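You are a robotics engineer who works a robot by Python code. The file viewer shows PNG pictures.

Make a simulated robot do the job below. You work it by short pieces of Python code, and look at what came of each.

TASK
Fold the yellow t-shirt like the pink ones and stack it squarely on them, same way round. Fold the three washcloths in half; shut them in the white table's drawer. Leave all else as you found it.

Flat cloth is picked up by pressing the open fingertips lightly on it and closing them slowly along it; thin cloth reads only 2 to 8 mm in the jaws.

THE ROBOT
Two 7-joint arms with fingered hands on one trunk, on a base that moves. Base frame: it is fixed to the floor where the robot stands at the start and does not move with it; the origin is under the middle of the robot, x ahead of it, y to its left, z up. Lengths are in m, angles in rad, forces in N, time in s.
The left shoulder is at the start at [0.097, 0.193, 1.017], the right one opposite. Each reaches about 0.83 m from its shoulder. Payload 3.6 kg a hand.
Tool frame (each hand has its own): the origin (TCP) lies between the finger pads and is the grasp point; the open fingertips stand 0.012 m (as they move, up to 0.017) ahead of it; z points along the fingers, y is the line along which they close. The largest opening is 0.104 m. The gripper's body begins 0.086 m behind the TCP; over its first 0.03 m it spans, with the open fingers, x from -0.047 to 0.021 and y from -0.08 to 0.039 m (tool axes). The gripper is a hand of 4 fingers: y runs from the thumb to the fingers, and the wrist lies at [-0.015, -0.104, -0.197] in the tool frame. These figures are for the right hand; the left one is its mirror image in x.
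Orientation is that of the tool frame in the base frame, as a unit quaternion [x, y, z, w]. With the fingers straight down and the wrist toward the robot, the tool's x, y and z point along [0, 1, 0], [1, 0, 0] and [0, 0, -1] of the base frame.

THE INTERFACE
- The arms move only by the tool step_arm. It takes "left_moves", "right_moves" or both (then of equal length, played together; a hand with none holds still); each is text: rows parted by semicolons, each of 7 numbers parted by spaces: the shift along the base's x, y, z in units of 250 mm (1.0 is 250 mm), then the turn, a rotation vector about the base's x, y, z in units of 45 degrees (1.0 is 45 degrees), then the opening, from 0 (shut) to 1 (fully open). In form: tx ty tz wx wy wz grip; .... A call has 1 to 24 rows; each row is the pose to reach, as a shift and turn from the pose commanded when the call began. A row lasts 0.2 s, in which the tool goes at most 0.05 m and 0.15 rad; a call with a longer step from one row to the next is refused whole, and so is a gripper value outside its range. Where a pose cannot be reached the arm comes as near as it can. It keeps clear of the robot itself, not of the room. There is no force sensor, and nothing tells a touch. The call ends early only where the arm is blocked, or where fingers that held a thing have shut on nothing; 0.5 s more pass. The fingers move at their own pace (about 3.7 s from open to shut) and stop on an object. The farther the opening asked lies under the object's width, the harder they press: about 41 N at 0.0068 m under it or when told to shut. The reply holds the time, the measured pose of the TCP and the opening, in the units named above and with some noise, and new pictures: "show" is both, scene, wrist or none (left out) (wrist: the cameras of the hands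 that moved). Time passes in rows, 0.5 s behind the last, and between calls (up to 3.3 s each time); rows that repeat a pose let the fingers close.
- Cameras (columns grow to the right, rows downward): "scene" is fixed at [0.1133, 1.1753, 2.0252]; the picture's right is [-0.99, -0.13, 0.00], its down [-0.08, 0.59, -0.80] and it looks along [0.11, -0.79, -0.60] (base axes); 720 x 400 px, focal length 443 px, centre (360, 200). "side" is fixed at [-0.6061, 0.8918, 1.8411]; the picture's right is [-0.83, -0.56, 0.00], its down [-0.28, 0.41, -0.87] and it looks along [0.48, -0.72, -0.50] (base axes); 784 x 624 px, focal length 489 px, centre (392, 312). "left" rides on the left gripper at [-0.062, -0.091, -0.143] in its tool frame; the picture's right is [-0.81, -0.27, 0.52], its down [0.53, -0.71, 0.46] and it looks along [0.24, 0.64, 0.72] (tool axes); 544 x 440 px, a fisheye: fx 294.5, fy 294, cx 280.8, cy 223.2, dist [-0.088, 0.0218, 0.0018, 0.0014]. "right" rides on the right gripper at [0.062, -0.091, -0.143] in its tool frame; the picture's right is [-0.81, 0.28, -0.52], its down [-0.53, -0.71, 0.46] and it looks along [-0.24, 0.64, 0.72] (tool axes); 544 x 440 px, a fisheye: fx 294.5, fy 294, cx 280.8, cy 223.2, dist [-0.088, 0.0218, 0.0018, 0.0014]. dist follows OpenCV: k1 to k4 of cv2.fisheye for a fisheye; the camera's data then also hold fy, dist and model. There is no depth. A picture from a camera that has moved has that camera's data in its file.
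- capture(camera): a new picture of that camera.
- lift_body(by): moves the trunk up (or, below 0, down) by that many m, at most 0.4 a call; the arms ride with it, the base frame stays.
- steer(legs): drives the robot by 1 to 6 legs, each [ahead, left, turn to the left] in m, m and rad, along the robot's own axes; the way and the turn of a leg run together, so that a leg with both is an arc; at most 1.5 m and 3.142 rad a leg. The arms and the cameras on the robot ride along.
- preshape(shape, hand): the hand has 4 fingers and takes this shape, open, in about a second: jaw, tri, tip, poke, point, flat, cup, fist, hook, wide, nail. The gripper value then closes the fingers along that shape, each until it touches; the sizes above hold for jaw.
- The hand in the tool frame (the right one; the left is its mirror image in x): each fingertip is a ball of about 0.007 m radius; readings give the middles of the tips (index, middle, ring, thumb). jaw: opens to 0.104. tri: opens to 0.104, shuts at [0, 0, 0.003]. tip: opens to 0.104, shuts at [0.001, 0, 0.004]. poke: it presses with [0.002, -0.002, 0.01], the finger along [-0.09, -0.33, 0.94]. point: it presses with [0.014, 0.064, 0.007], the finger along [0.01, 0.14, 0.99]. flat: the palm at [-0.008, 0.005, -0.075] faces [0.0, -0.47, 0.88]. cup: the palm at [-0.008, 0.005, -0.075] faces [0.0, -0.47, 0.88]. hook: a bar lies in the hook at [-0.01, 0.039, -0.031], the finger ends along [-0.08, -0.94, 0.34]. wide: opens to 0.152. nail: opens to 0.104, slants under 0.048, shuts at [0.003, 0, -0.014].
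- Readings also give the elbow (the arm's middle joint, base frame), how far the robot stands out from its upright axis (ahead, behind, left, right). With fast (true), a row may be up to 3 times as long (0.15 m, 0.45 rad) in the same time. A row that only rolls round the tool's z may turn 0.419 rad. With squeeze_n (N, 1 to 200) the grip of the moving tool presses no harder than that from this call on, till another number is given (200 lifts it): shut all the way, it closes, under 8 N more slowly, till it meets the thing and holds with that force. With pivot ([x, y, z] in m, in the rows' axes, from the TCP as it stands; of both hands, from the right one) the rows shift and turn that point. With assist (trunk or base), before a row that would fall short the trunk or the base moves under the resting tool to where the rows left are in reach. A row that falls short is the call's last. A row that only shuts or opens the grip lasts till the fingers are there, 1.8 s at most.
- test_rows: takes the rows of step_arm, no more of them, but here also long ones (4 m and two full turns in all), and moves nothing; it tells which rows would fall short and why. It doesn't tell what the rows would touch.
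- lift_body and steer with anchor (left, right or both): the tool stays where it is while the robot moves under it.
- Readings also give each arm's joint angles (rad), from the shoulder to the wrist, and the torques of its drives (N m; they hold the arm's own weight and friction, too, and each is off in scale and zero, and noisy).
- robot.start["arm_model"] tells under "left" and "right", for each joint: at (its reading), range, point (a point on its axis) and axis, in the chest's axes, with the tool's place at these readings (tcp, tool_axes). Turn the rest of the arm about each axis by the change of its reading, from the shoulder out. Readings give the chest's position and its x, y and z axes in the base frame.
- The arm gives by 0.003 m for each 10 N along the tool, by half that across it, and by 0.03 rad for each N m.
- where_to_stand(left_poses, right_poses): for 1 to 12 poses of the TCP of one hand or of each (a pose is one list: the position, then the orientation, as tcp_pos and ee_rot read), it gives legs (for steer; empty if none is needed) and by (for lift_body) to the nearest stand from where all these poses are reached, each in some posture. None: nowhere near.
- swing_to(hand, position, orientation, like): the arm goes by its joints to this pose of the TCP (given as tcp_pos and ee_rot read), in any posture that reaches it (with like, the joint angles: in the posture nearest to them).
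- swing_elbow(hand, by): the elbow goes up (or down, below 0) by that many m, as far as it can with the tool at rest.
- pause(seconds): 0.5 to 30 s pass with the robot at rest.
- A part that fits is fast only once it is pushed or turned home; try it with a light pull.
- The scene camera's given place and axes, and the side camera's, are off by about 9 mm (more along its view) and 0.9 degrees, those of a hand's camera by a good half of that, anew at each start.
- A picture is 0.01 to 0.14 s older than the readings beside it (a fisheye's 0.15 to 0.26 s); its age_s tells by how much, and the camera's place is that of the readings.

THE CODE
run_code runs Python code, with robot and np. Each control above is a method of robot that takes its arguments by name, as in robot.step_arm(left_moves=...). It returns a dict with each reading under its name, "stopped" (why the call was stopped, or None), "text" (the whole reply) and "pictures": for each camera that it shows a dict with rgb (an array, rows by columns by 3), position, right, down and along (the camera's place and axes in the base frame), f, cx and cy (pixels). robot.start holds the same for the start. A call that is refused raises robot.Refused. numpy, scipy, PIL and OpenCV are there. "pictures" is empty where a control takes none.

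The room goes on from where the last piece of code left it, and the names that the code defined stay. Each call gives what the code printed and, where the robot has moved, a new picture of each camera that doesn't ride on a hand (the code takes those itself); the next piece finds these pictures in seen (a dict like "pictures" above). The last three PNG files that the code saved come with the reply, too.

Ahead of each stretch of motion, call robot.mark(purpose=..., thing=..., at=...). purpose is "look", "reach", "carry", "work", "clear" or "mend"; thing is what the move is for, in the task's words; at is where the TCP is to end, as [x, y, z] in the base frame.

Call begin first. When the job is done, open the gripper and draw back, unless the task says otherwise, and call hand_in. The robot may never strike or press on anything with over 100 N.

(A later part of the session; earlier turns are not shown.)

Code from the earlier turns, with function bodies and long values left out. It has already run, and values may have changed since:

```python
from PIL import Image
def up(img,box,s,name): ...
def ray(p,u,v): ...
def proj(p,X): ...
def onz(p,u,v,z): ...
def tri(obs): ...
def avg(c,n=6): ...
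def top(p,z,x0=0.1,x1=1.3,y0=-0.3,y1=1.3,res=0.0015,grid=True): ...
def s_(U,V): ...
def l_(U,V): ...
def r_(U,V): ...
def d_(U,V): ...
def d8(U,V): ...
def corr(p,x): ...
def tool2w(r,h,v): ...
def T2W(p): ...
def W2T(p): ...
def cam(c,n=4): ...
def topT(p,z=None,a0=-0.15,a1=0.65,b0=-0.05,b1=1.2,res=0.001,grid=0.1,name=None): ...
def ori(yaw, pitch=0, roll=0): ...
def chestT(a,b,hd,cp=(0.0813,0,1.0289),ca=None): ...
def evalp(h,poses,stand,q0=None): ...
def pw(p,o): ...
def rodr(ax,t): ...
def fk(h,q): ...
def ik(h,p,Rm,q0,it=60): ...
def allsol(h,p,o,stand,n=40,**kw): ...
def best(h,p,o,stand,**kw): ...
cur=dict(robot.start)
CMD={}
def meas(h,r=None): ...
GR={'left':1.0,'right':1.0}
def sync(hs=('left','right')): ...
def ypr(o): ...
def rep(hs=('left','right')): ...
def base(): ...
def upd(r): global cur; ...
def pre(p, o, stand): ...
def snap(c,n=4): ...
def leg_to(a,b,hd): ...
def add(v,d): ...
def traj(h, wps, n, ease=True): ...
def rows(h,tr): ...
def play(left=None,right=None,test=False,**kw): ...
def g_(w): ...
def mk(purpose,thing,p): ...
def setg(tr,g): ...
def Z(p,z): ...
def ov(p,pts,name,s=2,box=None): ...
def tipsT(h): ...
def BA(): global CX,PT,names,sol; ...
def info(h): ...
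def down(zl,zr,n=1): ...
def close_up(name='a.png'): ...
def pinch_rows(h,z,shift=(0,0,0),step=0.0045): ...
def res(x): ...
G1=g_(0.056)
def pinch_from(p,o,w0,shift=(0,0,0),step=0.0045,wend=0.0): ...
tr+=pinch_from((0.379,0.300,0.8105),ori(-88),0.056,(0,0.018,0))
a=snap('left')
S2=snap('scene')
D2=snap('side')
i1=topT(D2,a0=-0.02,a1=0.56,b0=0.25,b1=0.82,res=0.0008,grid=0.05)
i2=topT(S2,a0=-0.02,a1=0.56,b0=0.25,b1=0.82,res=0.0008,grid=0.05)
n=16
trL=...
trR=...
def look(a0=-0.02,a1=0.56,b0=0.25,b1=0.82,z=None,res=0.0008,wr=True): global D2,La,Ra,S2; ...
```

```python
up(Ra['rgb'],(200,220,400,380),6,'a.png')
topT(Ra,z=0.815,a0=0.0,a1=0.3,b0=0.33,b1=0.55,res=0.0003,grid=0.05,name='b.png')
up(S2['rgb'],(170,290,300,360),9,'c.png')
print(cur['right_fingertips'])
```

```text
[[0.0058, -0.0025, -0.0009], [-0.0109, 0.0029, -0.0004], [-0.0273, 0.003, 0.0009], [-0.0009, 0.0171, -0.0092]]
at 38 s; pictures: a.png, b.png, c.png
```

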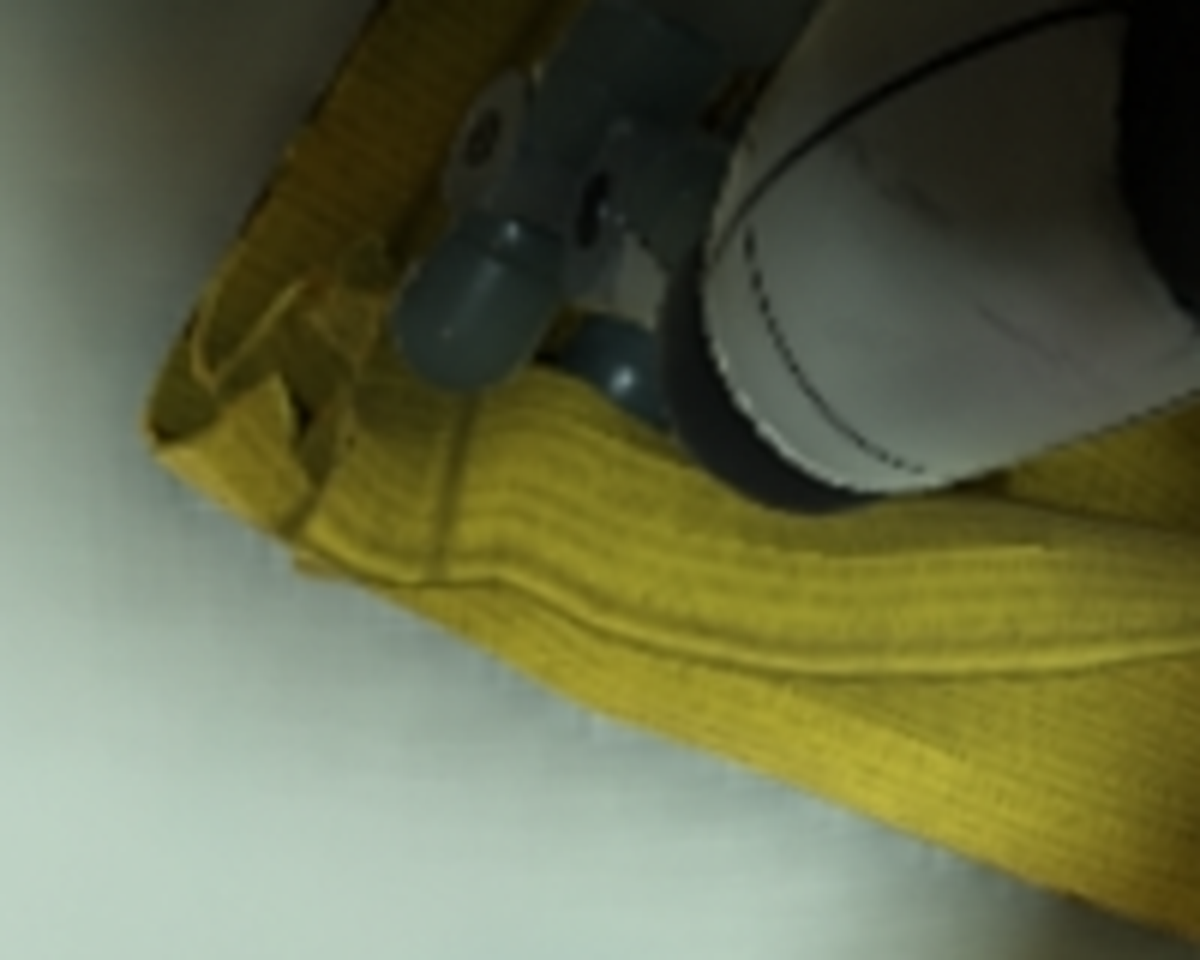

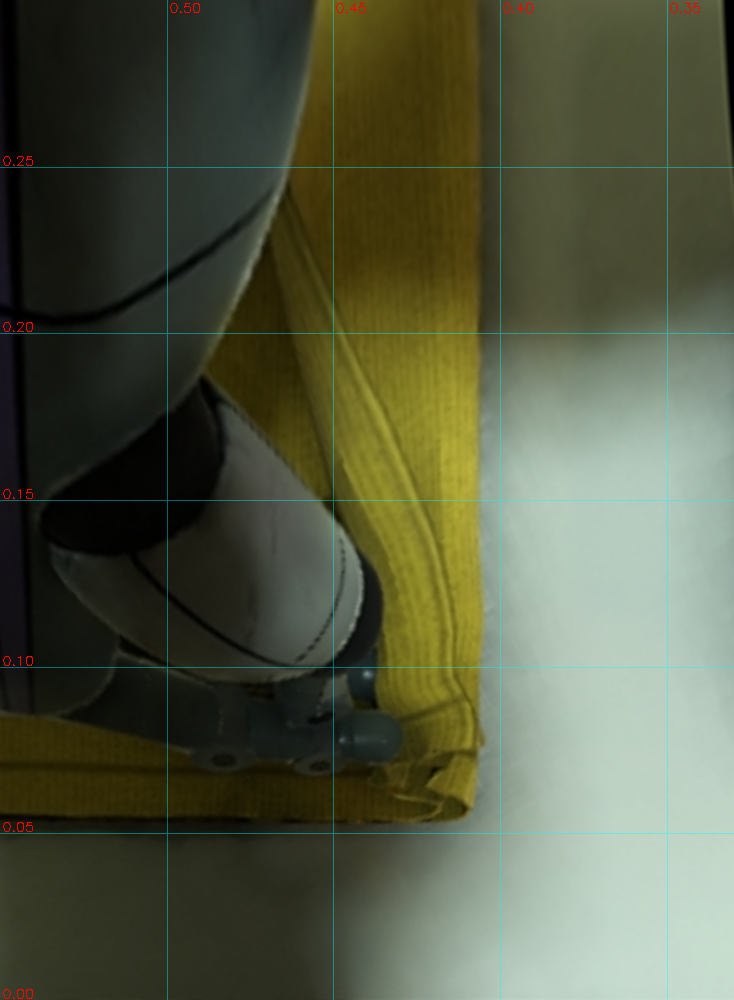

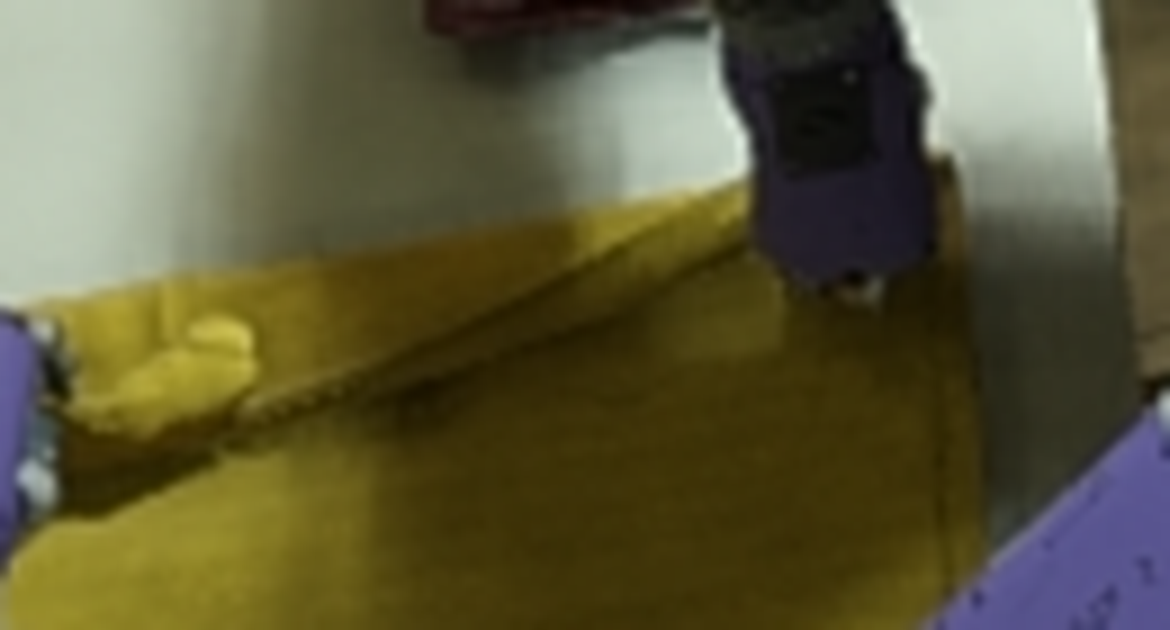

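```python
n=16
trL=traj('left',[(0.4,(0.379,0.508,0.831),ori(-88,8),g_(0.045)),(0.75,(0.379,0.565,0.830),ori(-88,0),g_(0.05)),(1,(0.379,0.60,0.875),ori(-88,0),g_(0.05))],n,ease=False)
trR=traj('right',[(0.35,(0.078,0.445,0.862),ori(90,-20),g_(0.0)),(0.7,(0.078,0.425,0.875),ori(90,-5),g_(0.035)),(1,(0.078,0.405,0.865),ori(90,0),g_(0.05))],n)
mk('clear','yellow t-shirt',trL[-1][0])
r=play(trL,trR,squeeze_n=10); rep()
look()
```

```text
STOPPED stopped in row 4 (right hand): the held thing left the tool; the commanded pose is now the measured one
time: 39.4
left_tcp_pos: [0.8088, 0.4062, 0.8309]
left_ee_rot: [0.971, 0.184, 0.028, 0.153]
left_gripper_width: 0.0269
left_shape: jaw
left_fingertips: [[-0.0061, 0.0202, 0.0048], [0.0103, 0.0198, 0.0042], [0.0266, 0.0208, 0.0001], [-0.0008, -0.0214, 0.0031]]
left_joint angles: [1.89, 0.693, -1.065, 1.201, 2.047, -1.227, -1.075]
left_joint torques: [17.22, 1.67, 7.73, 2.03, 0.52, 0.14, 0.05]
left_elbow: [0.479, 0.59, 0.947]
right_tcp_pos: [0.5427, 0.2574, 0.8481]
right_ee_rot: [-0.162, 0.962, -0.219, 0.036]
right_gripper_width: 0.0
right_shape: jaw
right_fingertips: [[0.0066, 0.0025, 0.0023], 
t 39.4 stopped stopped in row 4 (right hand): the held thing left the tool; the commanded pose is now the measured one
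left [0.3788 0.4958 0.8309] ypr [-87.8  17.9  -0.1] err [  -0.2 -104.2  -44.1] w 0.0269 el [0.13 0.78 0.95] q [ 1.89  0.69 -1.06  1.2   2.05 -1.23 -1.08]
right [0.0785 0.443  0.8481] ypr [ 89.9 -25.6   0.1] err [  0.5  38.  -16.9] w 0.0 el [0.1  0.15 1.11] q [ 2.52  0.3  -1.66  2.14  1.8  -1.23  0.12]
at 40 s; pictures: scene, side, a.png, b.png, c.png
```

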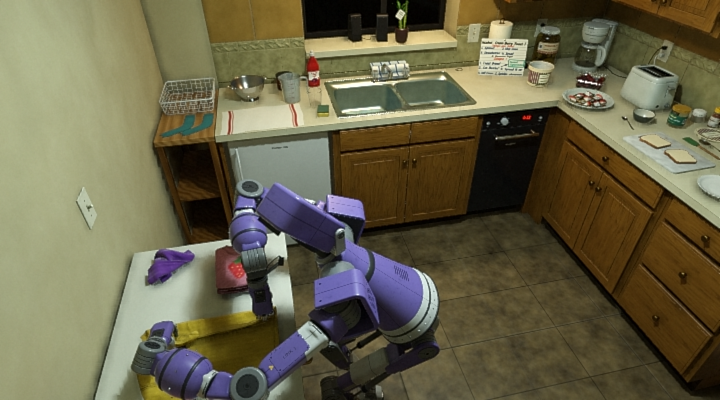

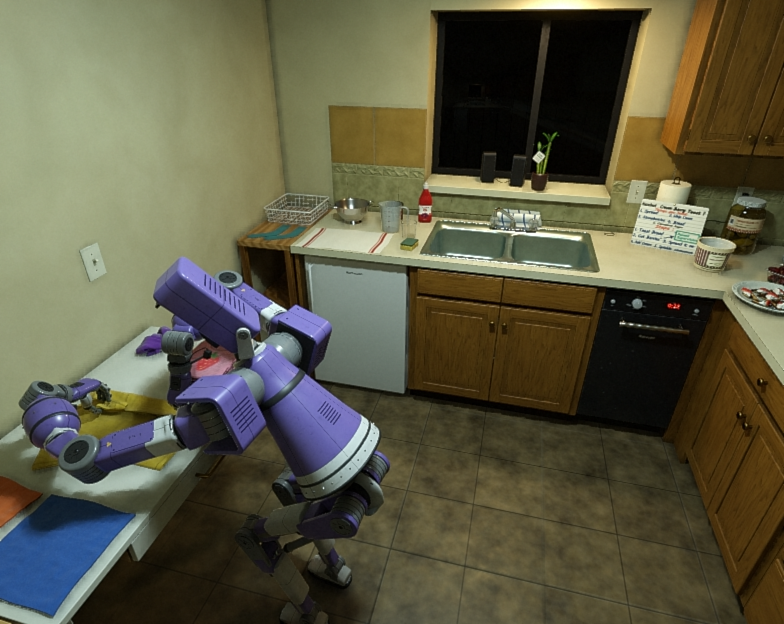

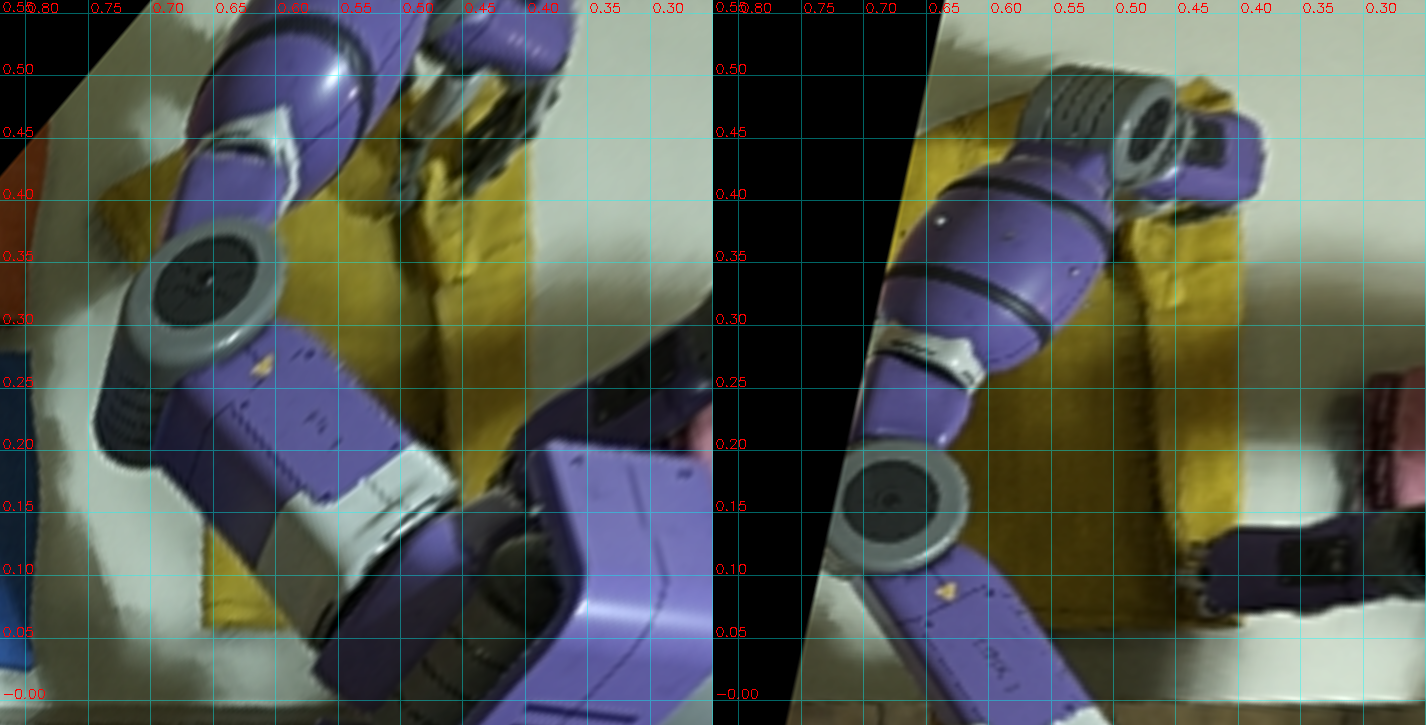

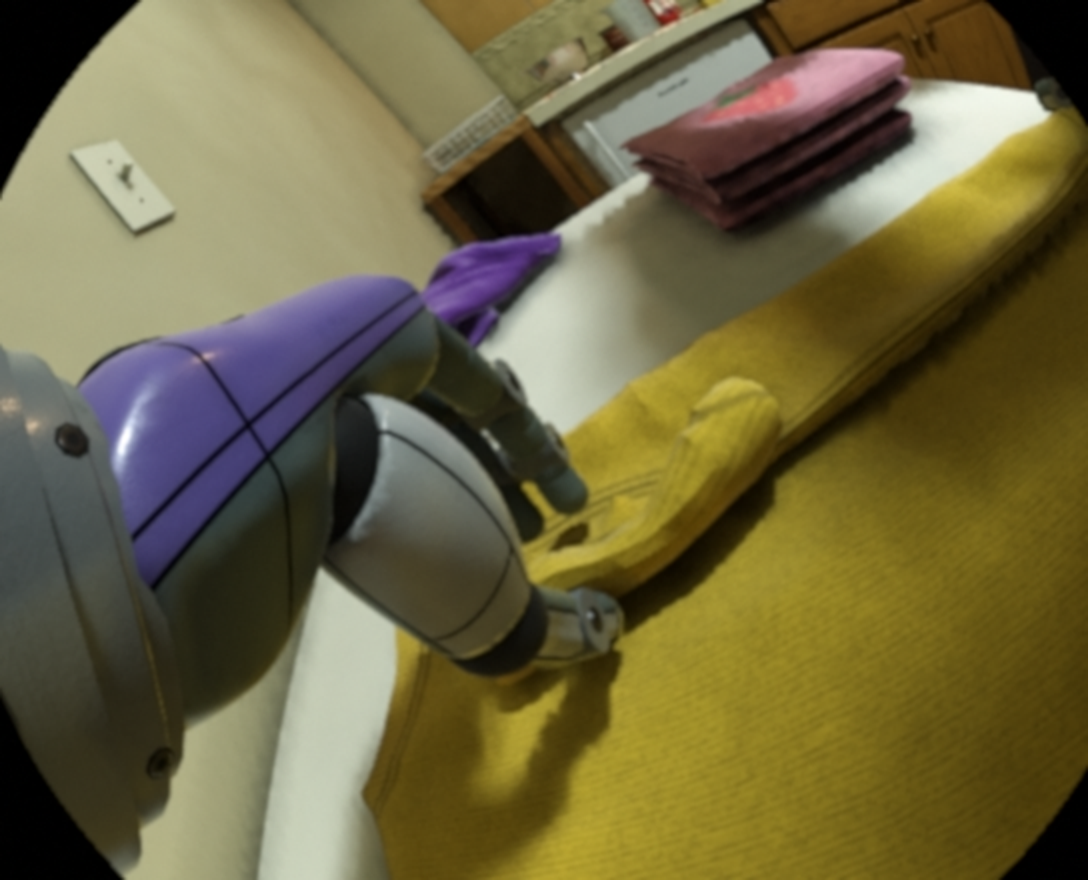

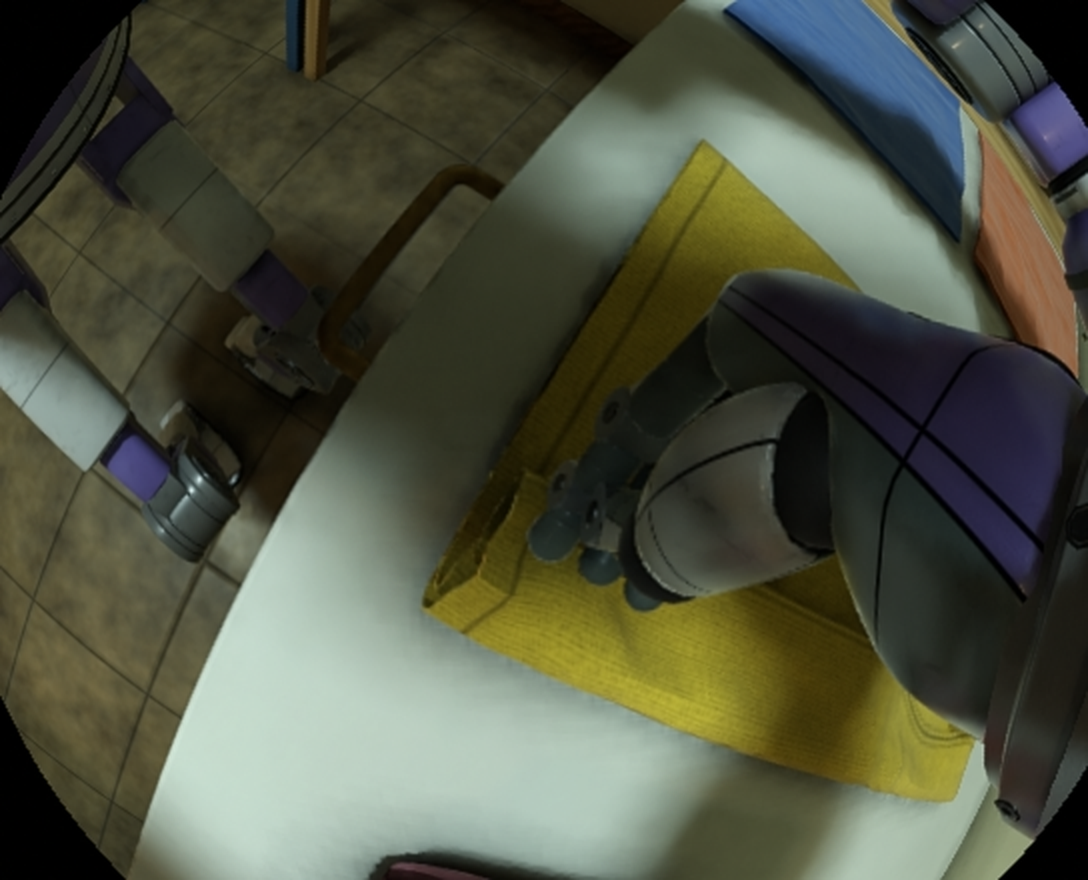

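```python
_play=play
def play(left=None,right=None,test=False,**kw):
    r=_play(left,right,test,**kw)
    if not test and r['stopped']:
        sync()
        for h in ('left','right'):
            w=cur[h+'_gripper_width']; GR[h]=g_(w) if w>0.013 else 0
    return r
sync(); GR.update(left=g_(0.027),right=0)
n=14
trL=traj('left',[(0.25,(0.379,0.512,0.829),ori(-88,6),g_(0.042)),(0.72,(0.379,0.572,0.828),ori(-88,0),g_(0.05)),(1,(0.379,0.61,0.885),ori(-85,0),g_(0.056))],n,ease=False)
trR=traj('right',[(0.4,(0.078,0.47,0.875),ori(90,-12),g_(0.03)),(1,(0.078,0.54,0.885),ori(90,0),g_(0.045))],n)
mk('clear','yellow t-shirt',trL[-1][0])
r=play(trL,trR); rep()
look()
```

```text
t 43.2 stopped None
left [0.3786 0.61   0.8853] ypr [-85.1   0.2   0.1] err [-0.4  0.   0.3] w 0.0554 el [0.12 0.81 1.  ] q [ 2.11  0.8  -1.13  1.16  1.91 -1.52 -0.99]
right [0.0784 0.5407 0.8852] ypr [90.1  0.2 -0. ] err [0.4 0.7 0.2] w 0.0449 el [0.11 0.15 1.08] q [ 2.42  0.3  -1.52  2.13  1.68 -0.92  0.18]
at 43 s; pictures: scene, side, a.png, b.png, c.png
```

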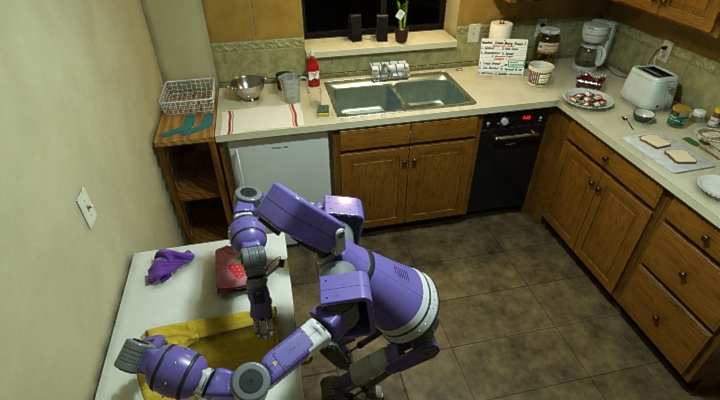

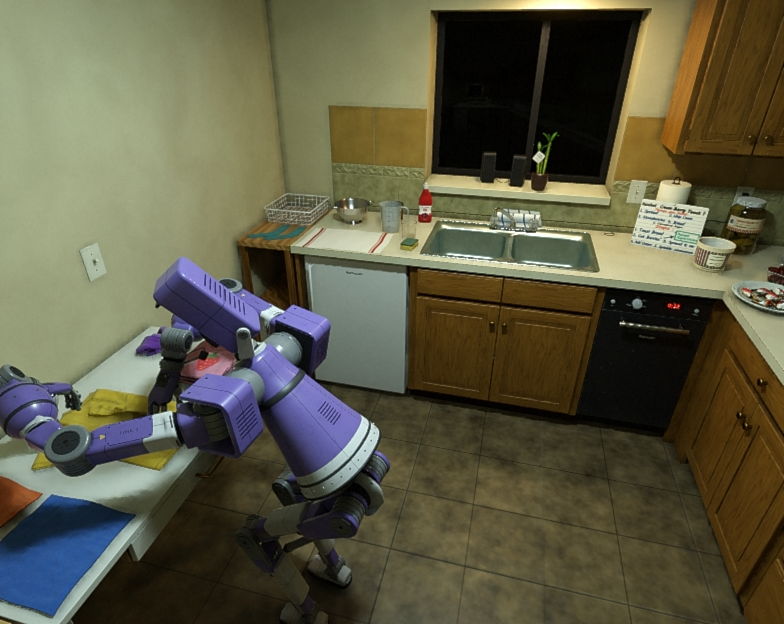

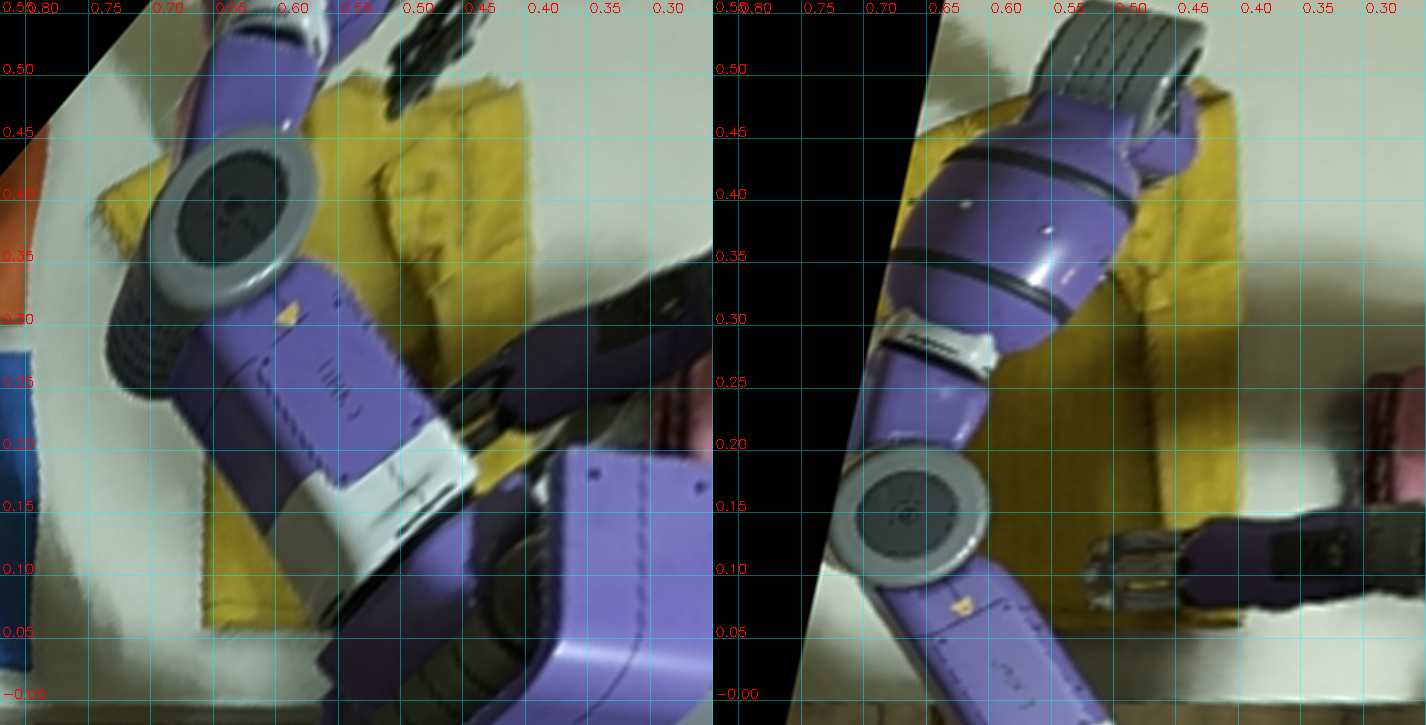

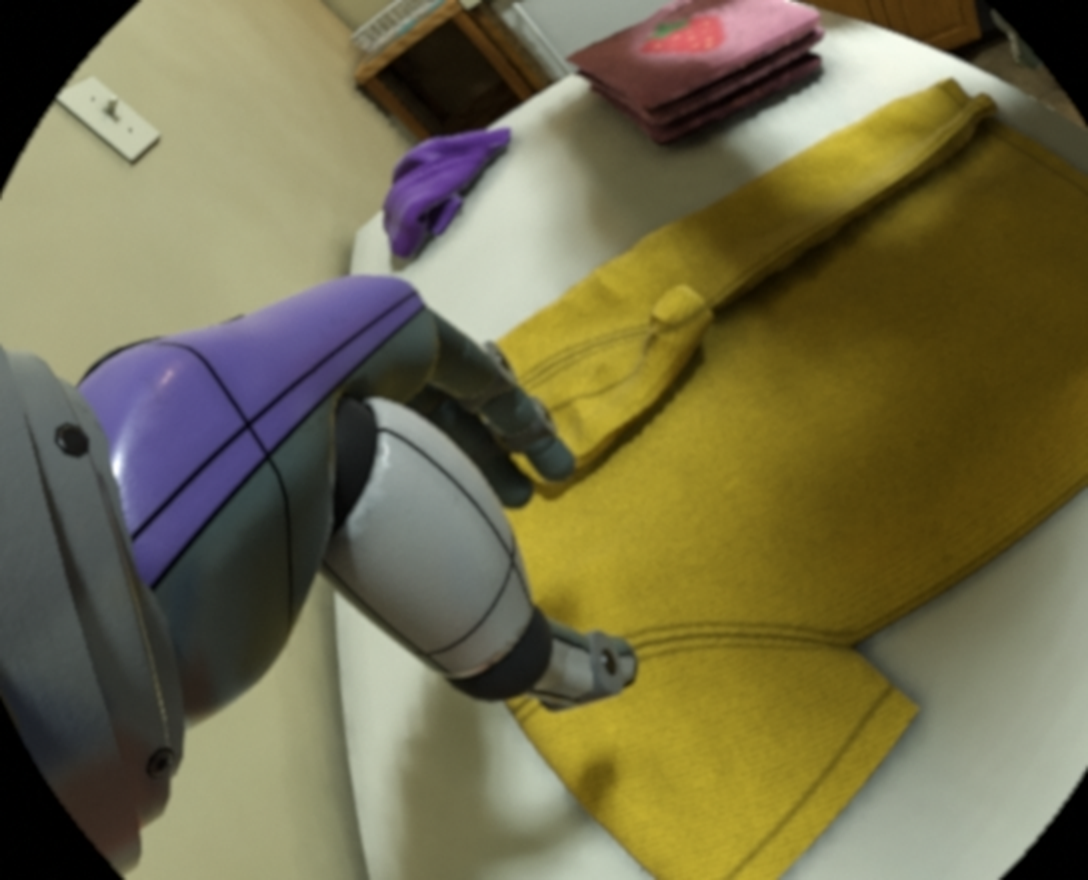

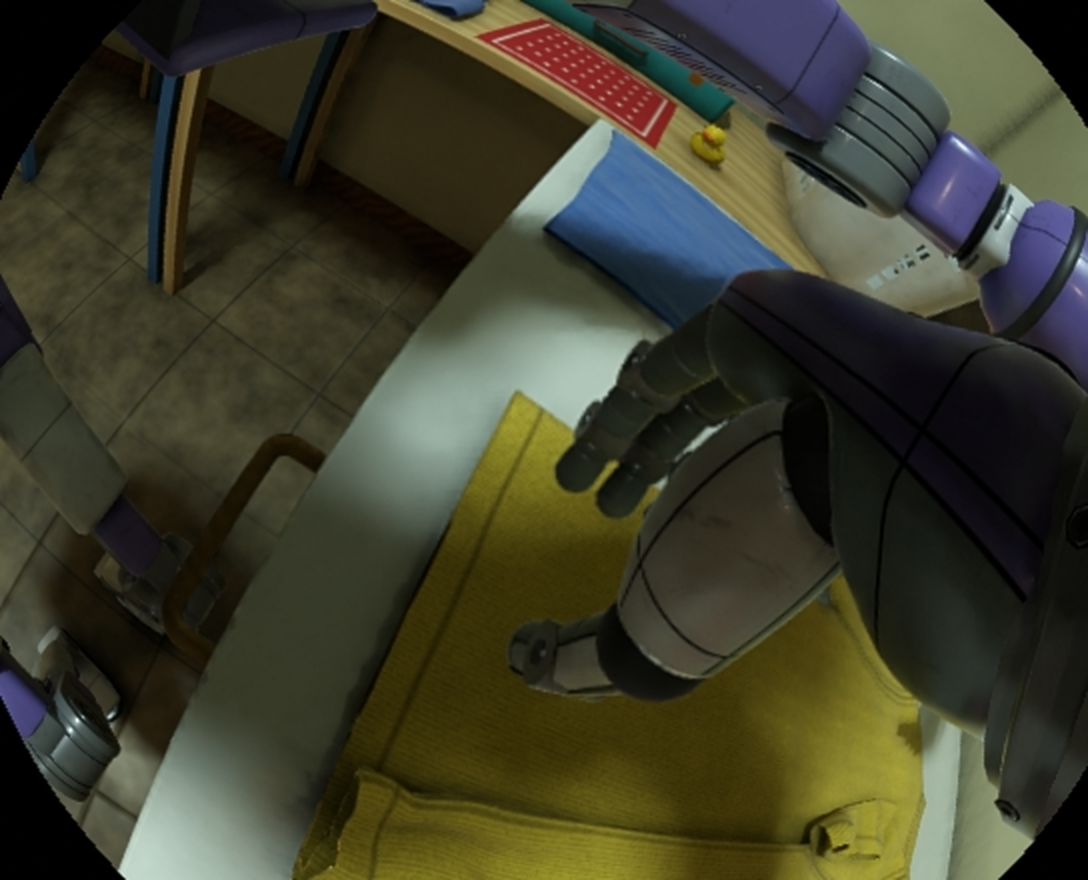

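```python
topT(La,z=0.812,a0=0.0,a1=0.55,b0=0.35,b1=0.8,res=0.0006,grid=0.05,name='a.png')
up(La['rgb'],(230,110,390,270),6,'b.png')
up(Ra['rgb'],(370,370,470,440),10,'c.png')
print(W2T(tri([(La,230+620/6*0+ (680/2-230),300/2),(Ra,835/2,835/2)])[0]))
for n_,uv in dict(slLi=(920,709),pitL=(853,648)).items(): print(n_,W2T(onz(La,uv[0]/2,uv[1]/2,0.806)))
print('hemL',W2T(onz(Ra,518/2,391/2,0.806)))
```

```text
[0.314  0.4887 0.8379]
slLi [0.3038 0.6914 0.806 ]
pitL [0.3183 0.6566 0.806 ]
hemL [0.0599 0.6614 0.806 ]
at 43 s; pictures: a.png, b.png, c.png
```

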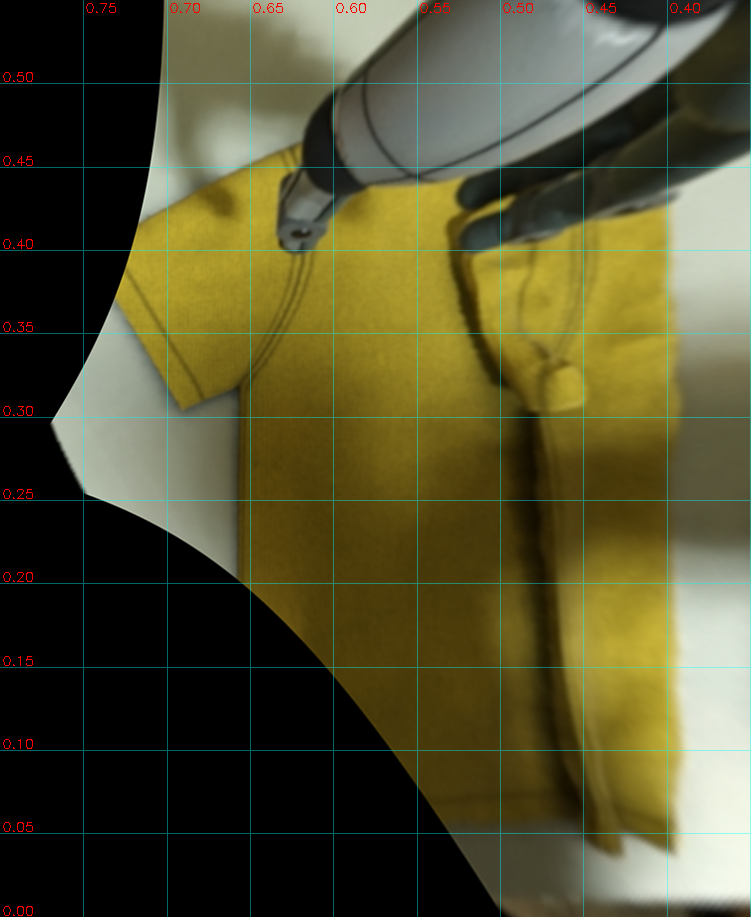

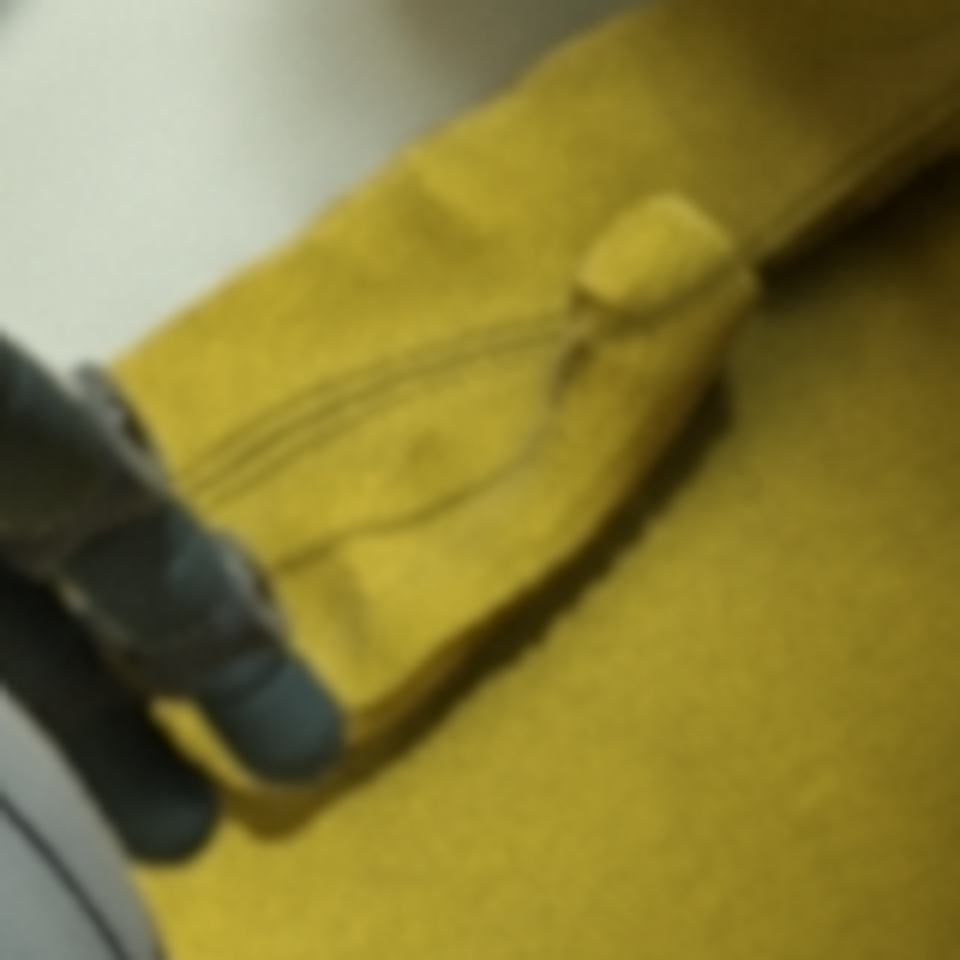

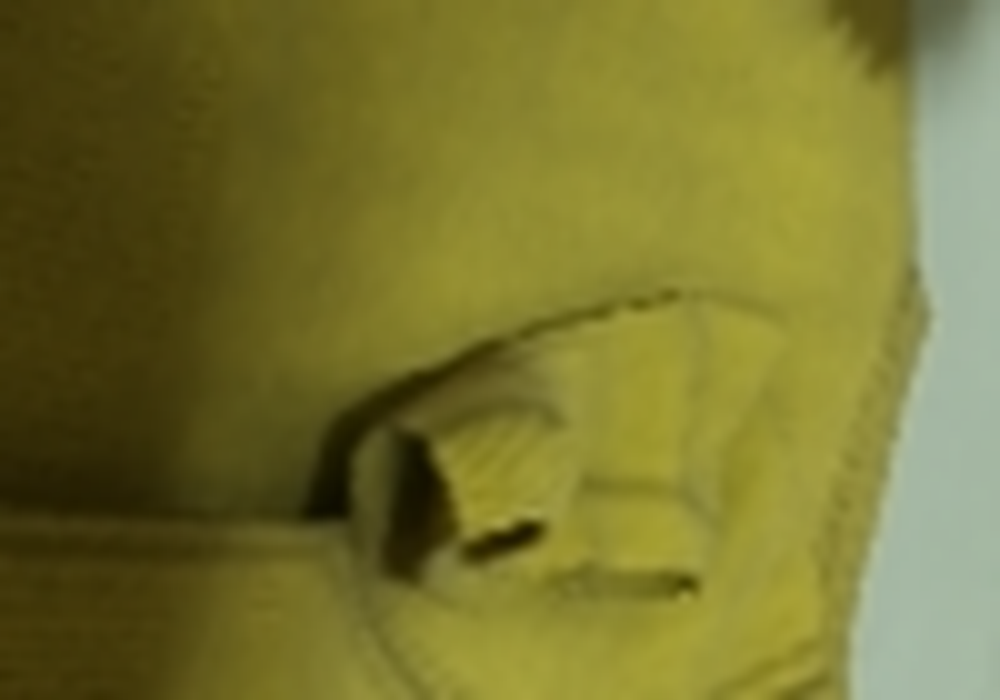

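```python
G5=g_(0.056)
trL=traj('left',[(0.55,(0.362,0.50,0.868),ori(-88,-12),G5),(1,(0.355,0.487,0.831),ori(-88,-15),G5)],7)
c0=CMD['left']; CMD['left']=trL[-1][:2]
trL+=traj('left',[(0.7,(0.322,0.575,0.830),ori(-88,-15),G5),(1,(0.335,0.625,0.875),ori(-84,-8),G5)],11,ease=False); CMD['left']=c0
mk('mend','yellow t-shirt',trL[-1][0])
r=play(left=trL); rep()
La=snap('left');up(La['rgb'],(0,0,544,440),2,'b.png')
topT(La,z=0.812,a0=0.0,a1=0.55,b0=0.35,b1=0.8,res=0.0006,grid=0.05,name='a.png');
```

```text
t 47.2 stopped None
left [0.3347 0.6254 0.875 ] ypr [-84.1  -8.2  -0. ] err [-0.3  0.4  0. ] w 0.0556 el [0.1  0.84 1.01] q [ 2.13  0.93 -1.21  1.43  1.85 -1.51 -0.82]
right [0.0786 0.5404 0.8851] ypr [90.   0.2 -0. ] err [0.6 0.4 0.1] w 0.0449 el [0.11 0.15 1.08] q [ 2.42  0.3  -1.52  2.13  1.68 -0.92  0.18]
at 47 s; pictures: scene, side, b.png, a.png
```

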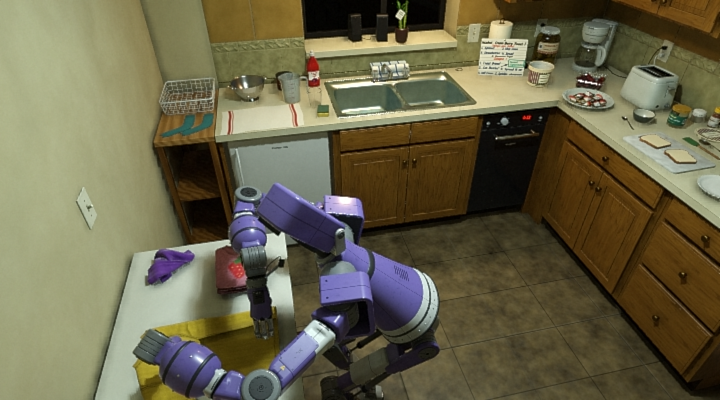

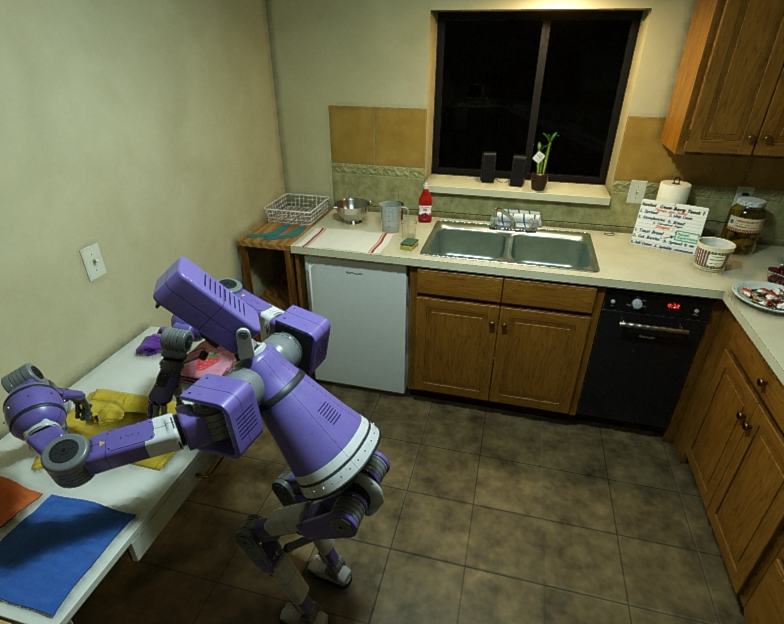

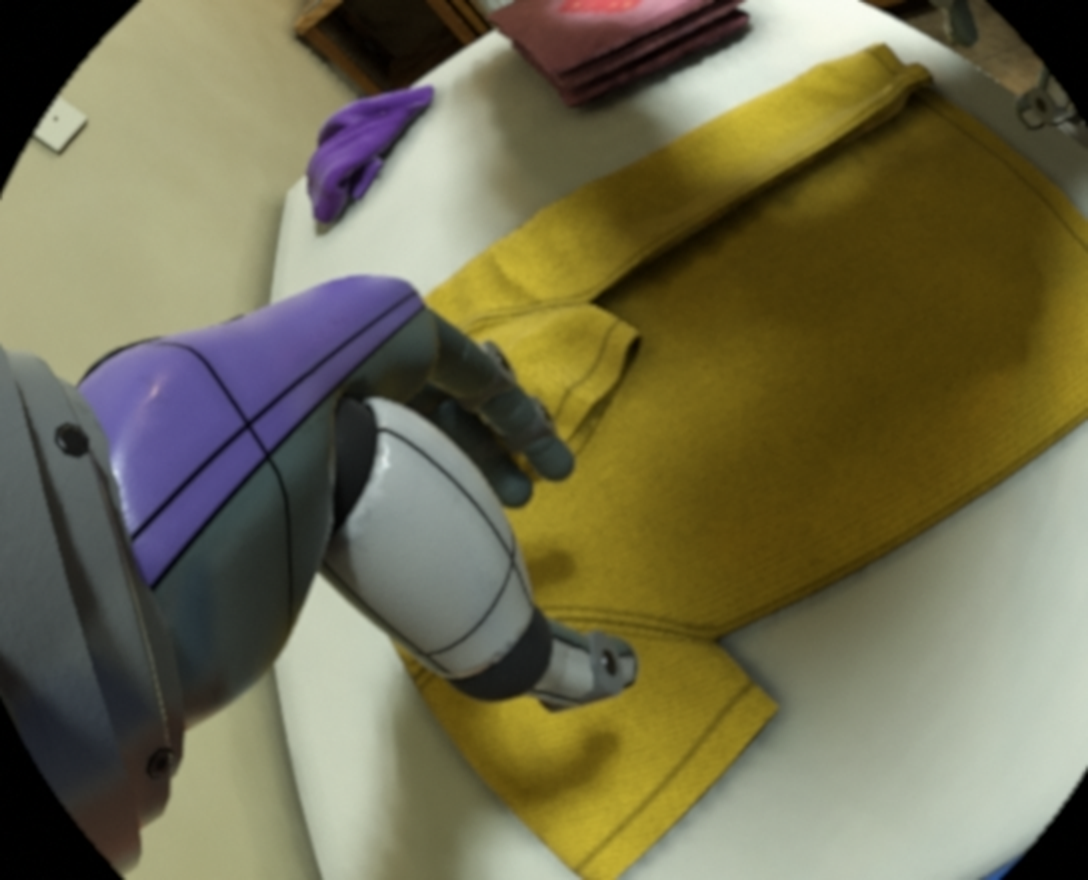

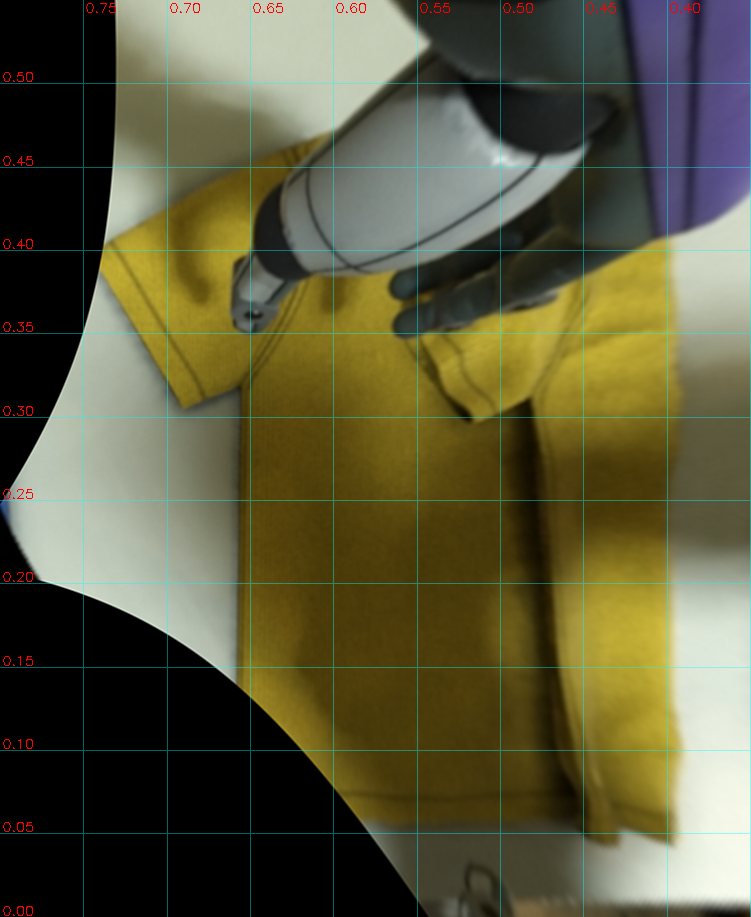

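```python
pL=np.array([0.388,0.699,0.8105]); oL=ori(-70); pR=np.array([0.080,0.634,0.8105]); oR=ori(90)
wL,wR=0.050,0.046
n=9
trL=setg(traj('left',[(0.6,Z(pL,0.848),oL,0),(1,pL,oL,0)],n),g_(wL))
trR=setg(traj('right',[(0.6,Z(pR,0.848)-[0,0.004,0],oR,0),(1,pR,oR,0)],n),g_(wR))
a1=pinch_from(pL,oL,wL,oL.apply([0,0.019,0])); a2=pinch_from(pR,oR,wR,(0,-0.023,0),step=0.0042)
print(len(a1),len(a2))
trL+=a1;trR+=a2
t=play(trL,trR,test=True)
if 'every row' in t['text']:
    mk('reach','yellow t-shirt',trL[-1][0])
    r=play(trL,trR,squeeze_n=10); rep()
    for h in ('left','right'): print(info(h))
    look()
```

```text
11 11
every row is in reach
left fingertips at the last pose, as now bent (base frame): [[0.78, 0.556, 0.806], [0.793, 0.566, 0.806], [0.807, 0.576, 0.81], [0.74, 0.614, 0.807]]
right fingertips at the last pose, as now bent (base frame): [[0.474, 0.442, 0.806], [0.489, 0.449, 0.806], [0.505, 0.454, 0.81], [0.499, 0.388, 0.807]]
t 51.7 stopped None
left [0.3941 0.6814 0.8116] ypr [-70.    0.1   0.2] err [-0.4  0.3  1.1] w 0.0146 el [0.09 0.84 0.98] q [ 1.98  0.94 -1.18  1.16  1.88 -1.31 -0.96]
right [0.0801 0.6117 0.8114] ypr [90.1  0.3 -0.1] err [0.1 0.7 0.9] w 0.0128 el [0.13 0.22 1.05] q [ 2.33  0.05 -1.68  1.96  1.45 -0.8   0.29]
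left z 0.8116 err [-0.4  0.3  1.1] tipz [0.0028, 0.0021, 0.0011, 0.0002] tipy [0.0099, 0.0135, 0.0099, -0.0058] tq [14.78, 2.04, 7.27, 1.7, 0.33, 0.13, -0.01]
right z 0.8114 err [0.1 0.7 0.9] tipz [0.0033, 0.0032, 0.0009, 0.0005] tipy [0.0116, 0.0106, 0.0097, -0.0057] tq [7.8, 2.12, 4.9, 1.0, 0.02, 0.03, 0.18]
at 52 s; pictures: scene, side, a.png, b.png, c.png
```

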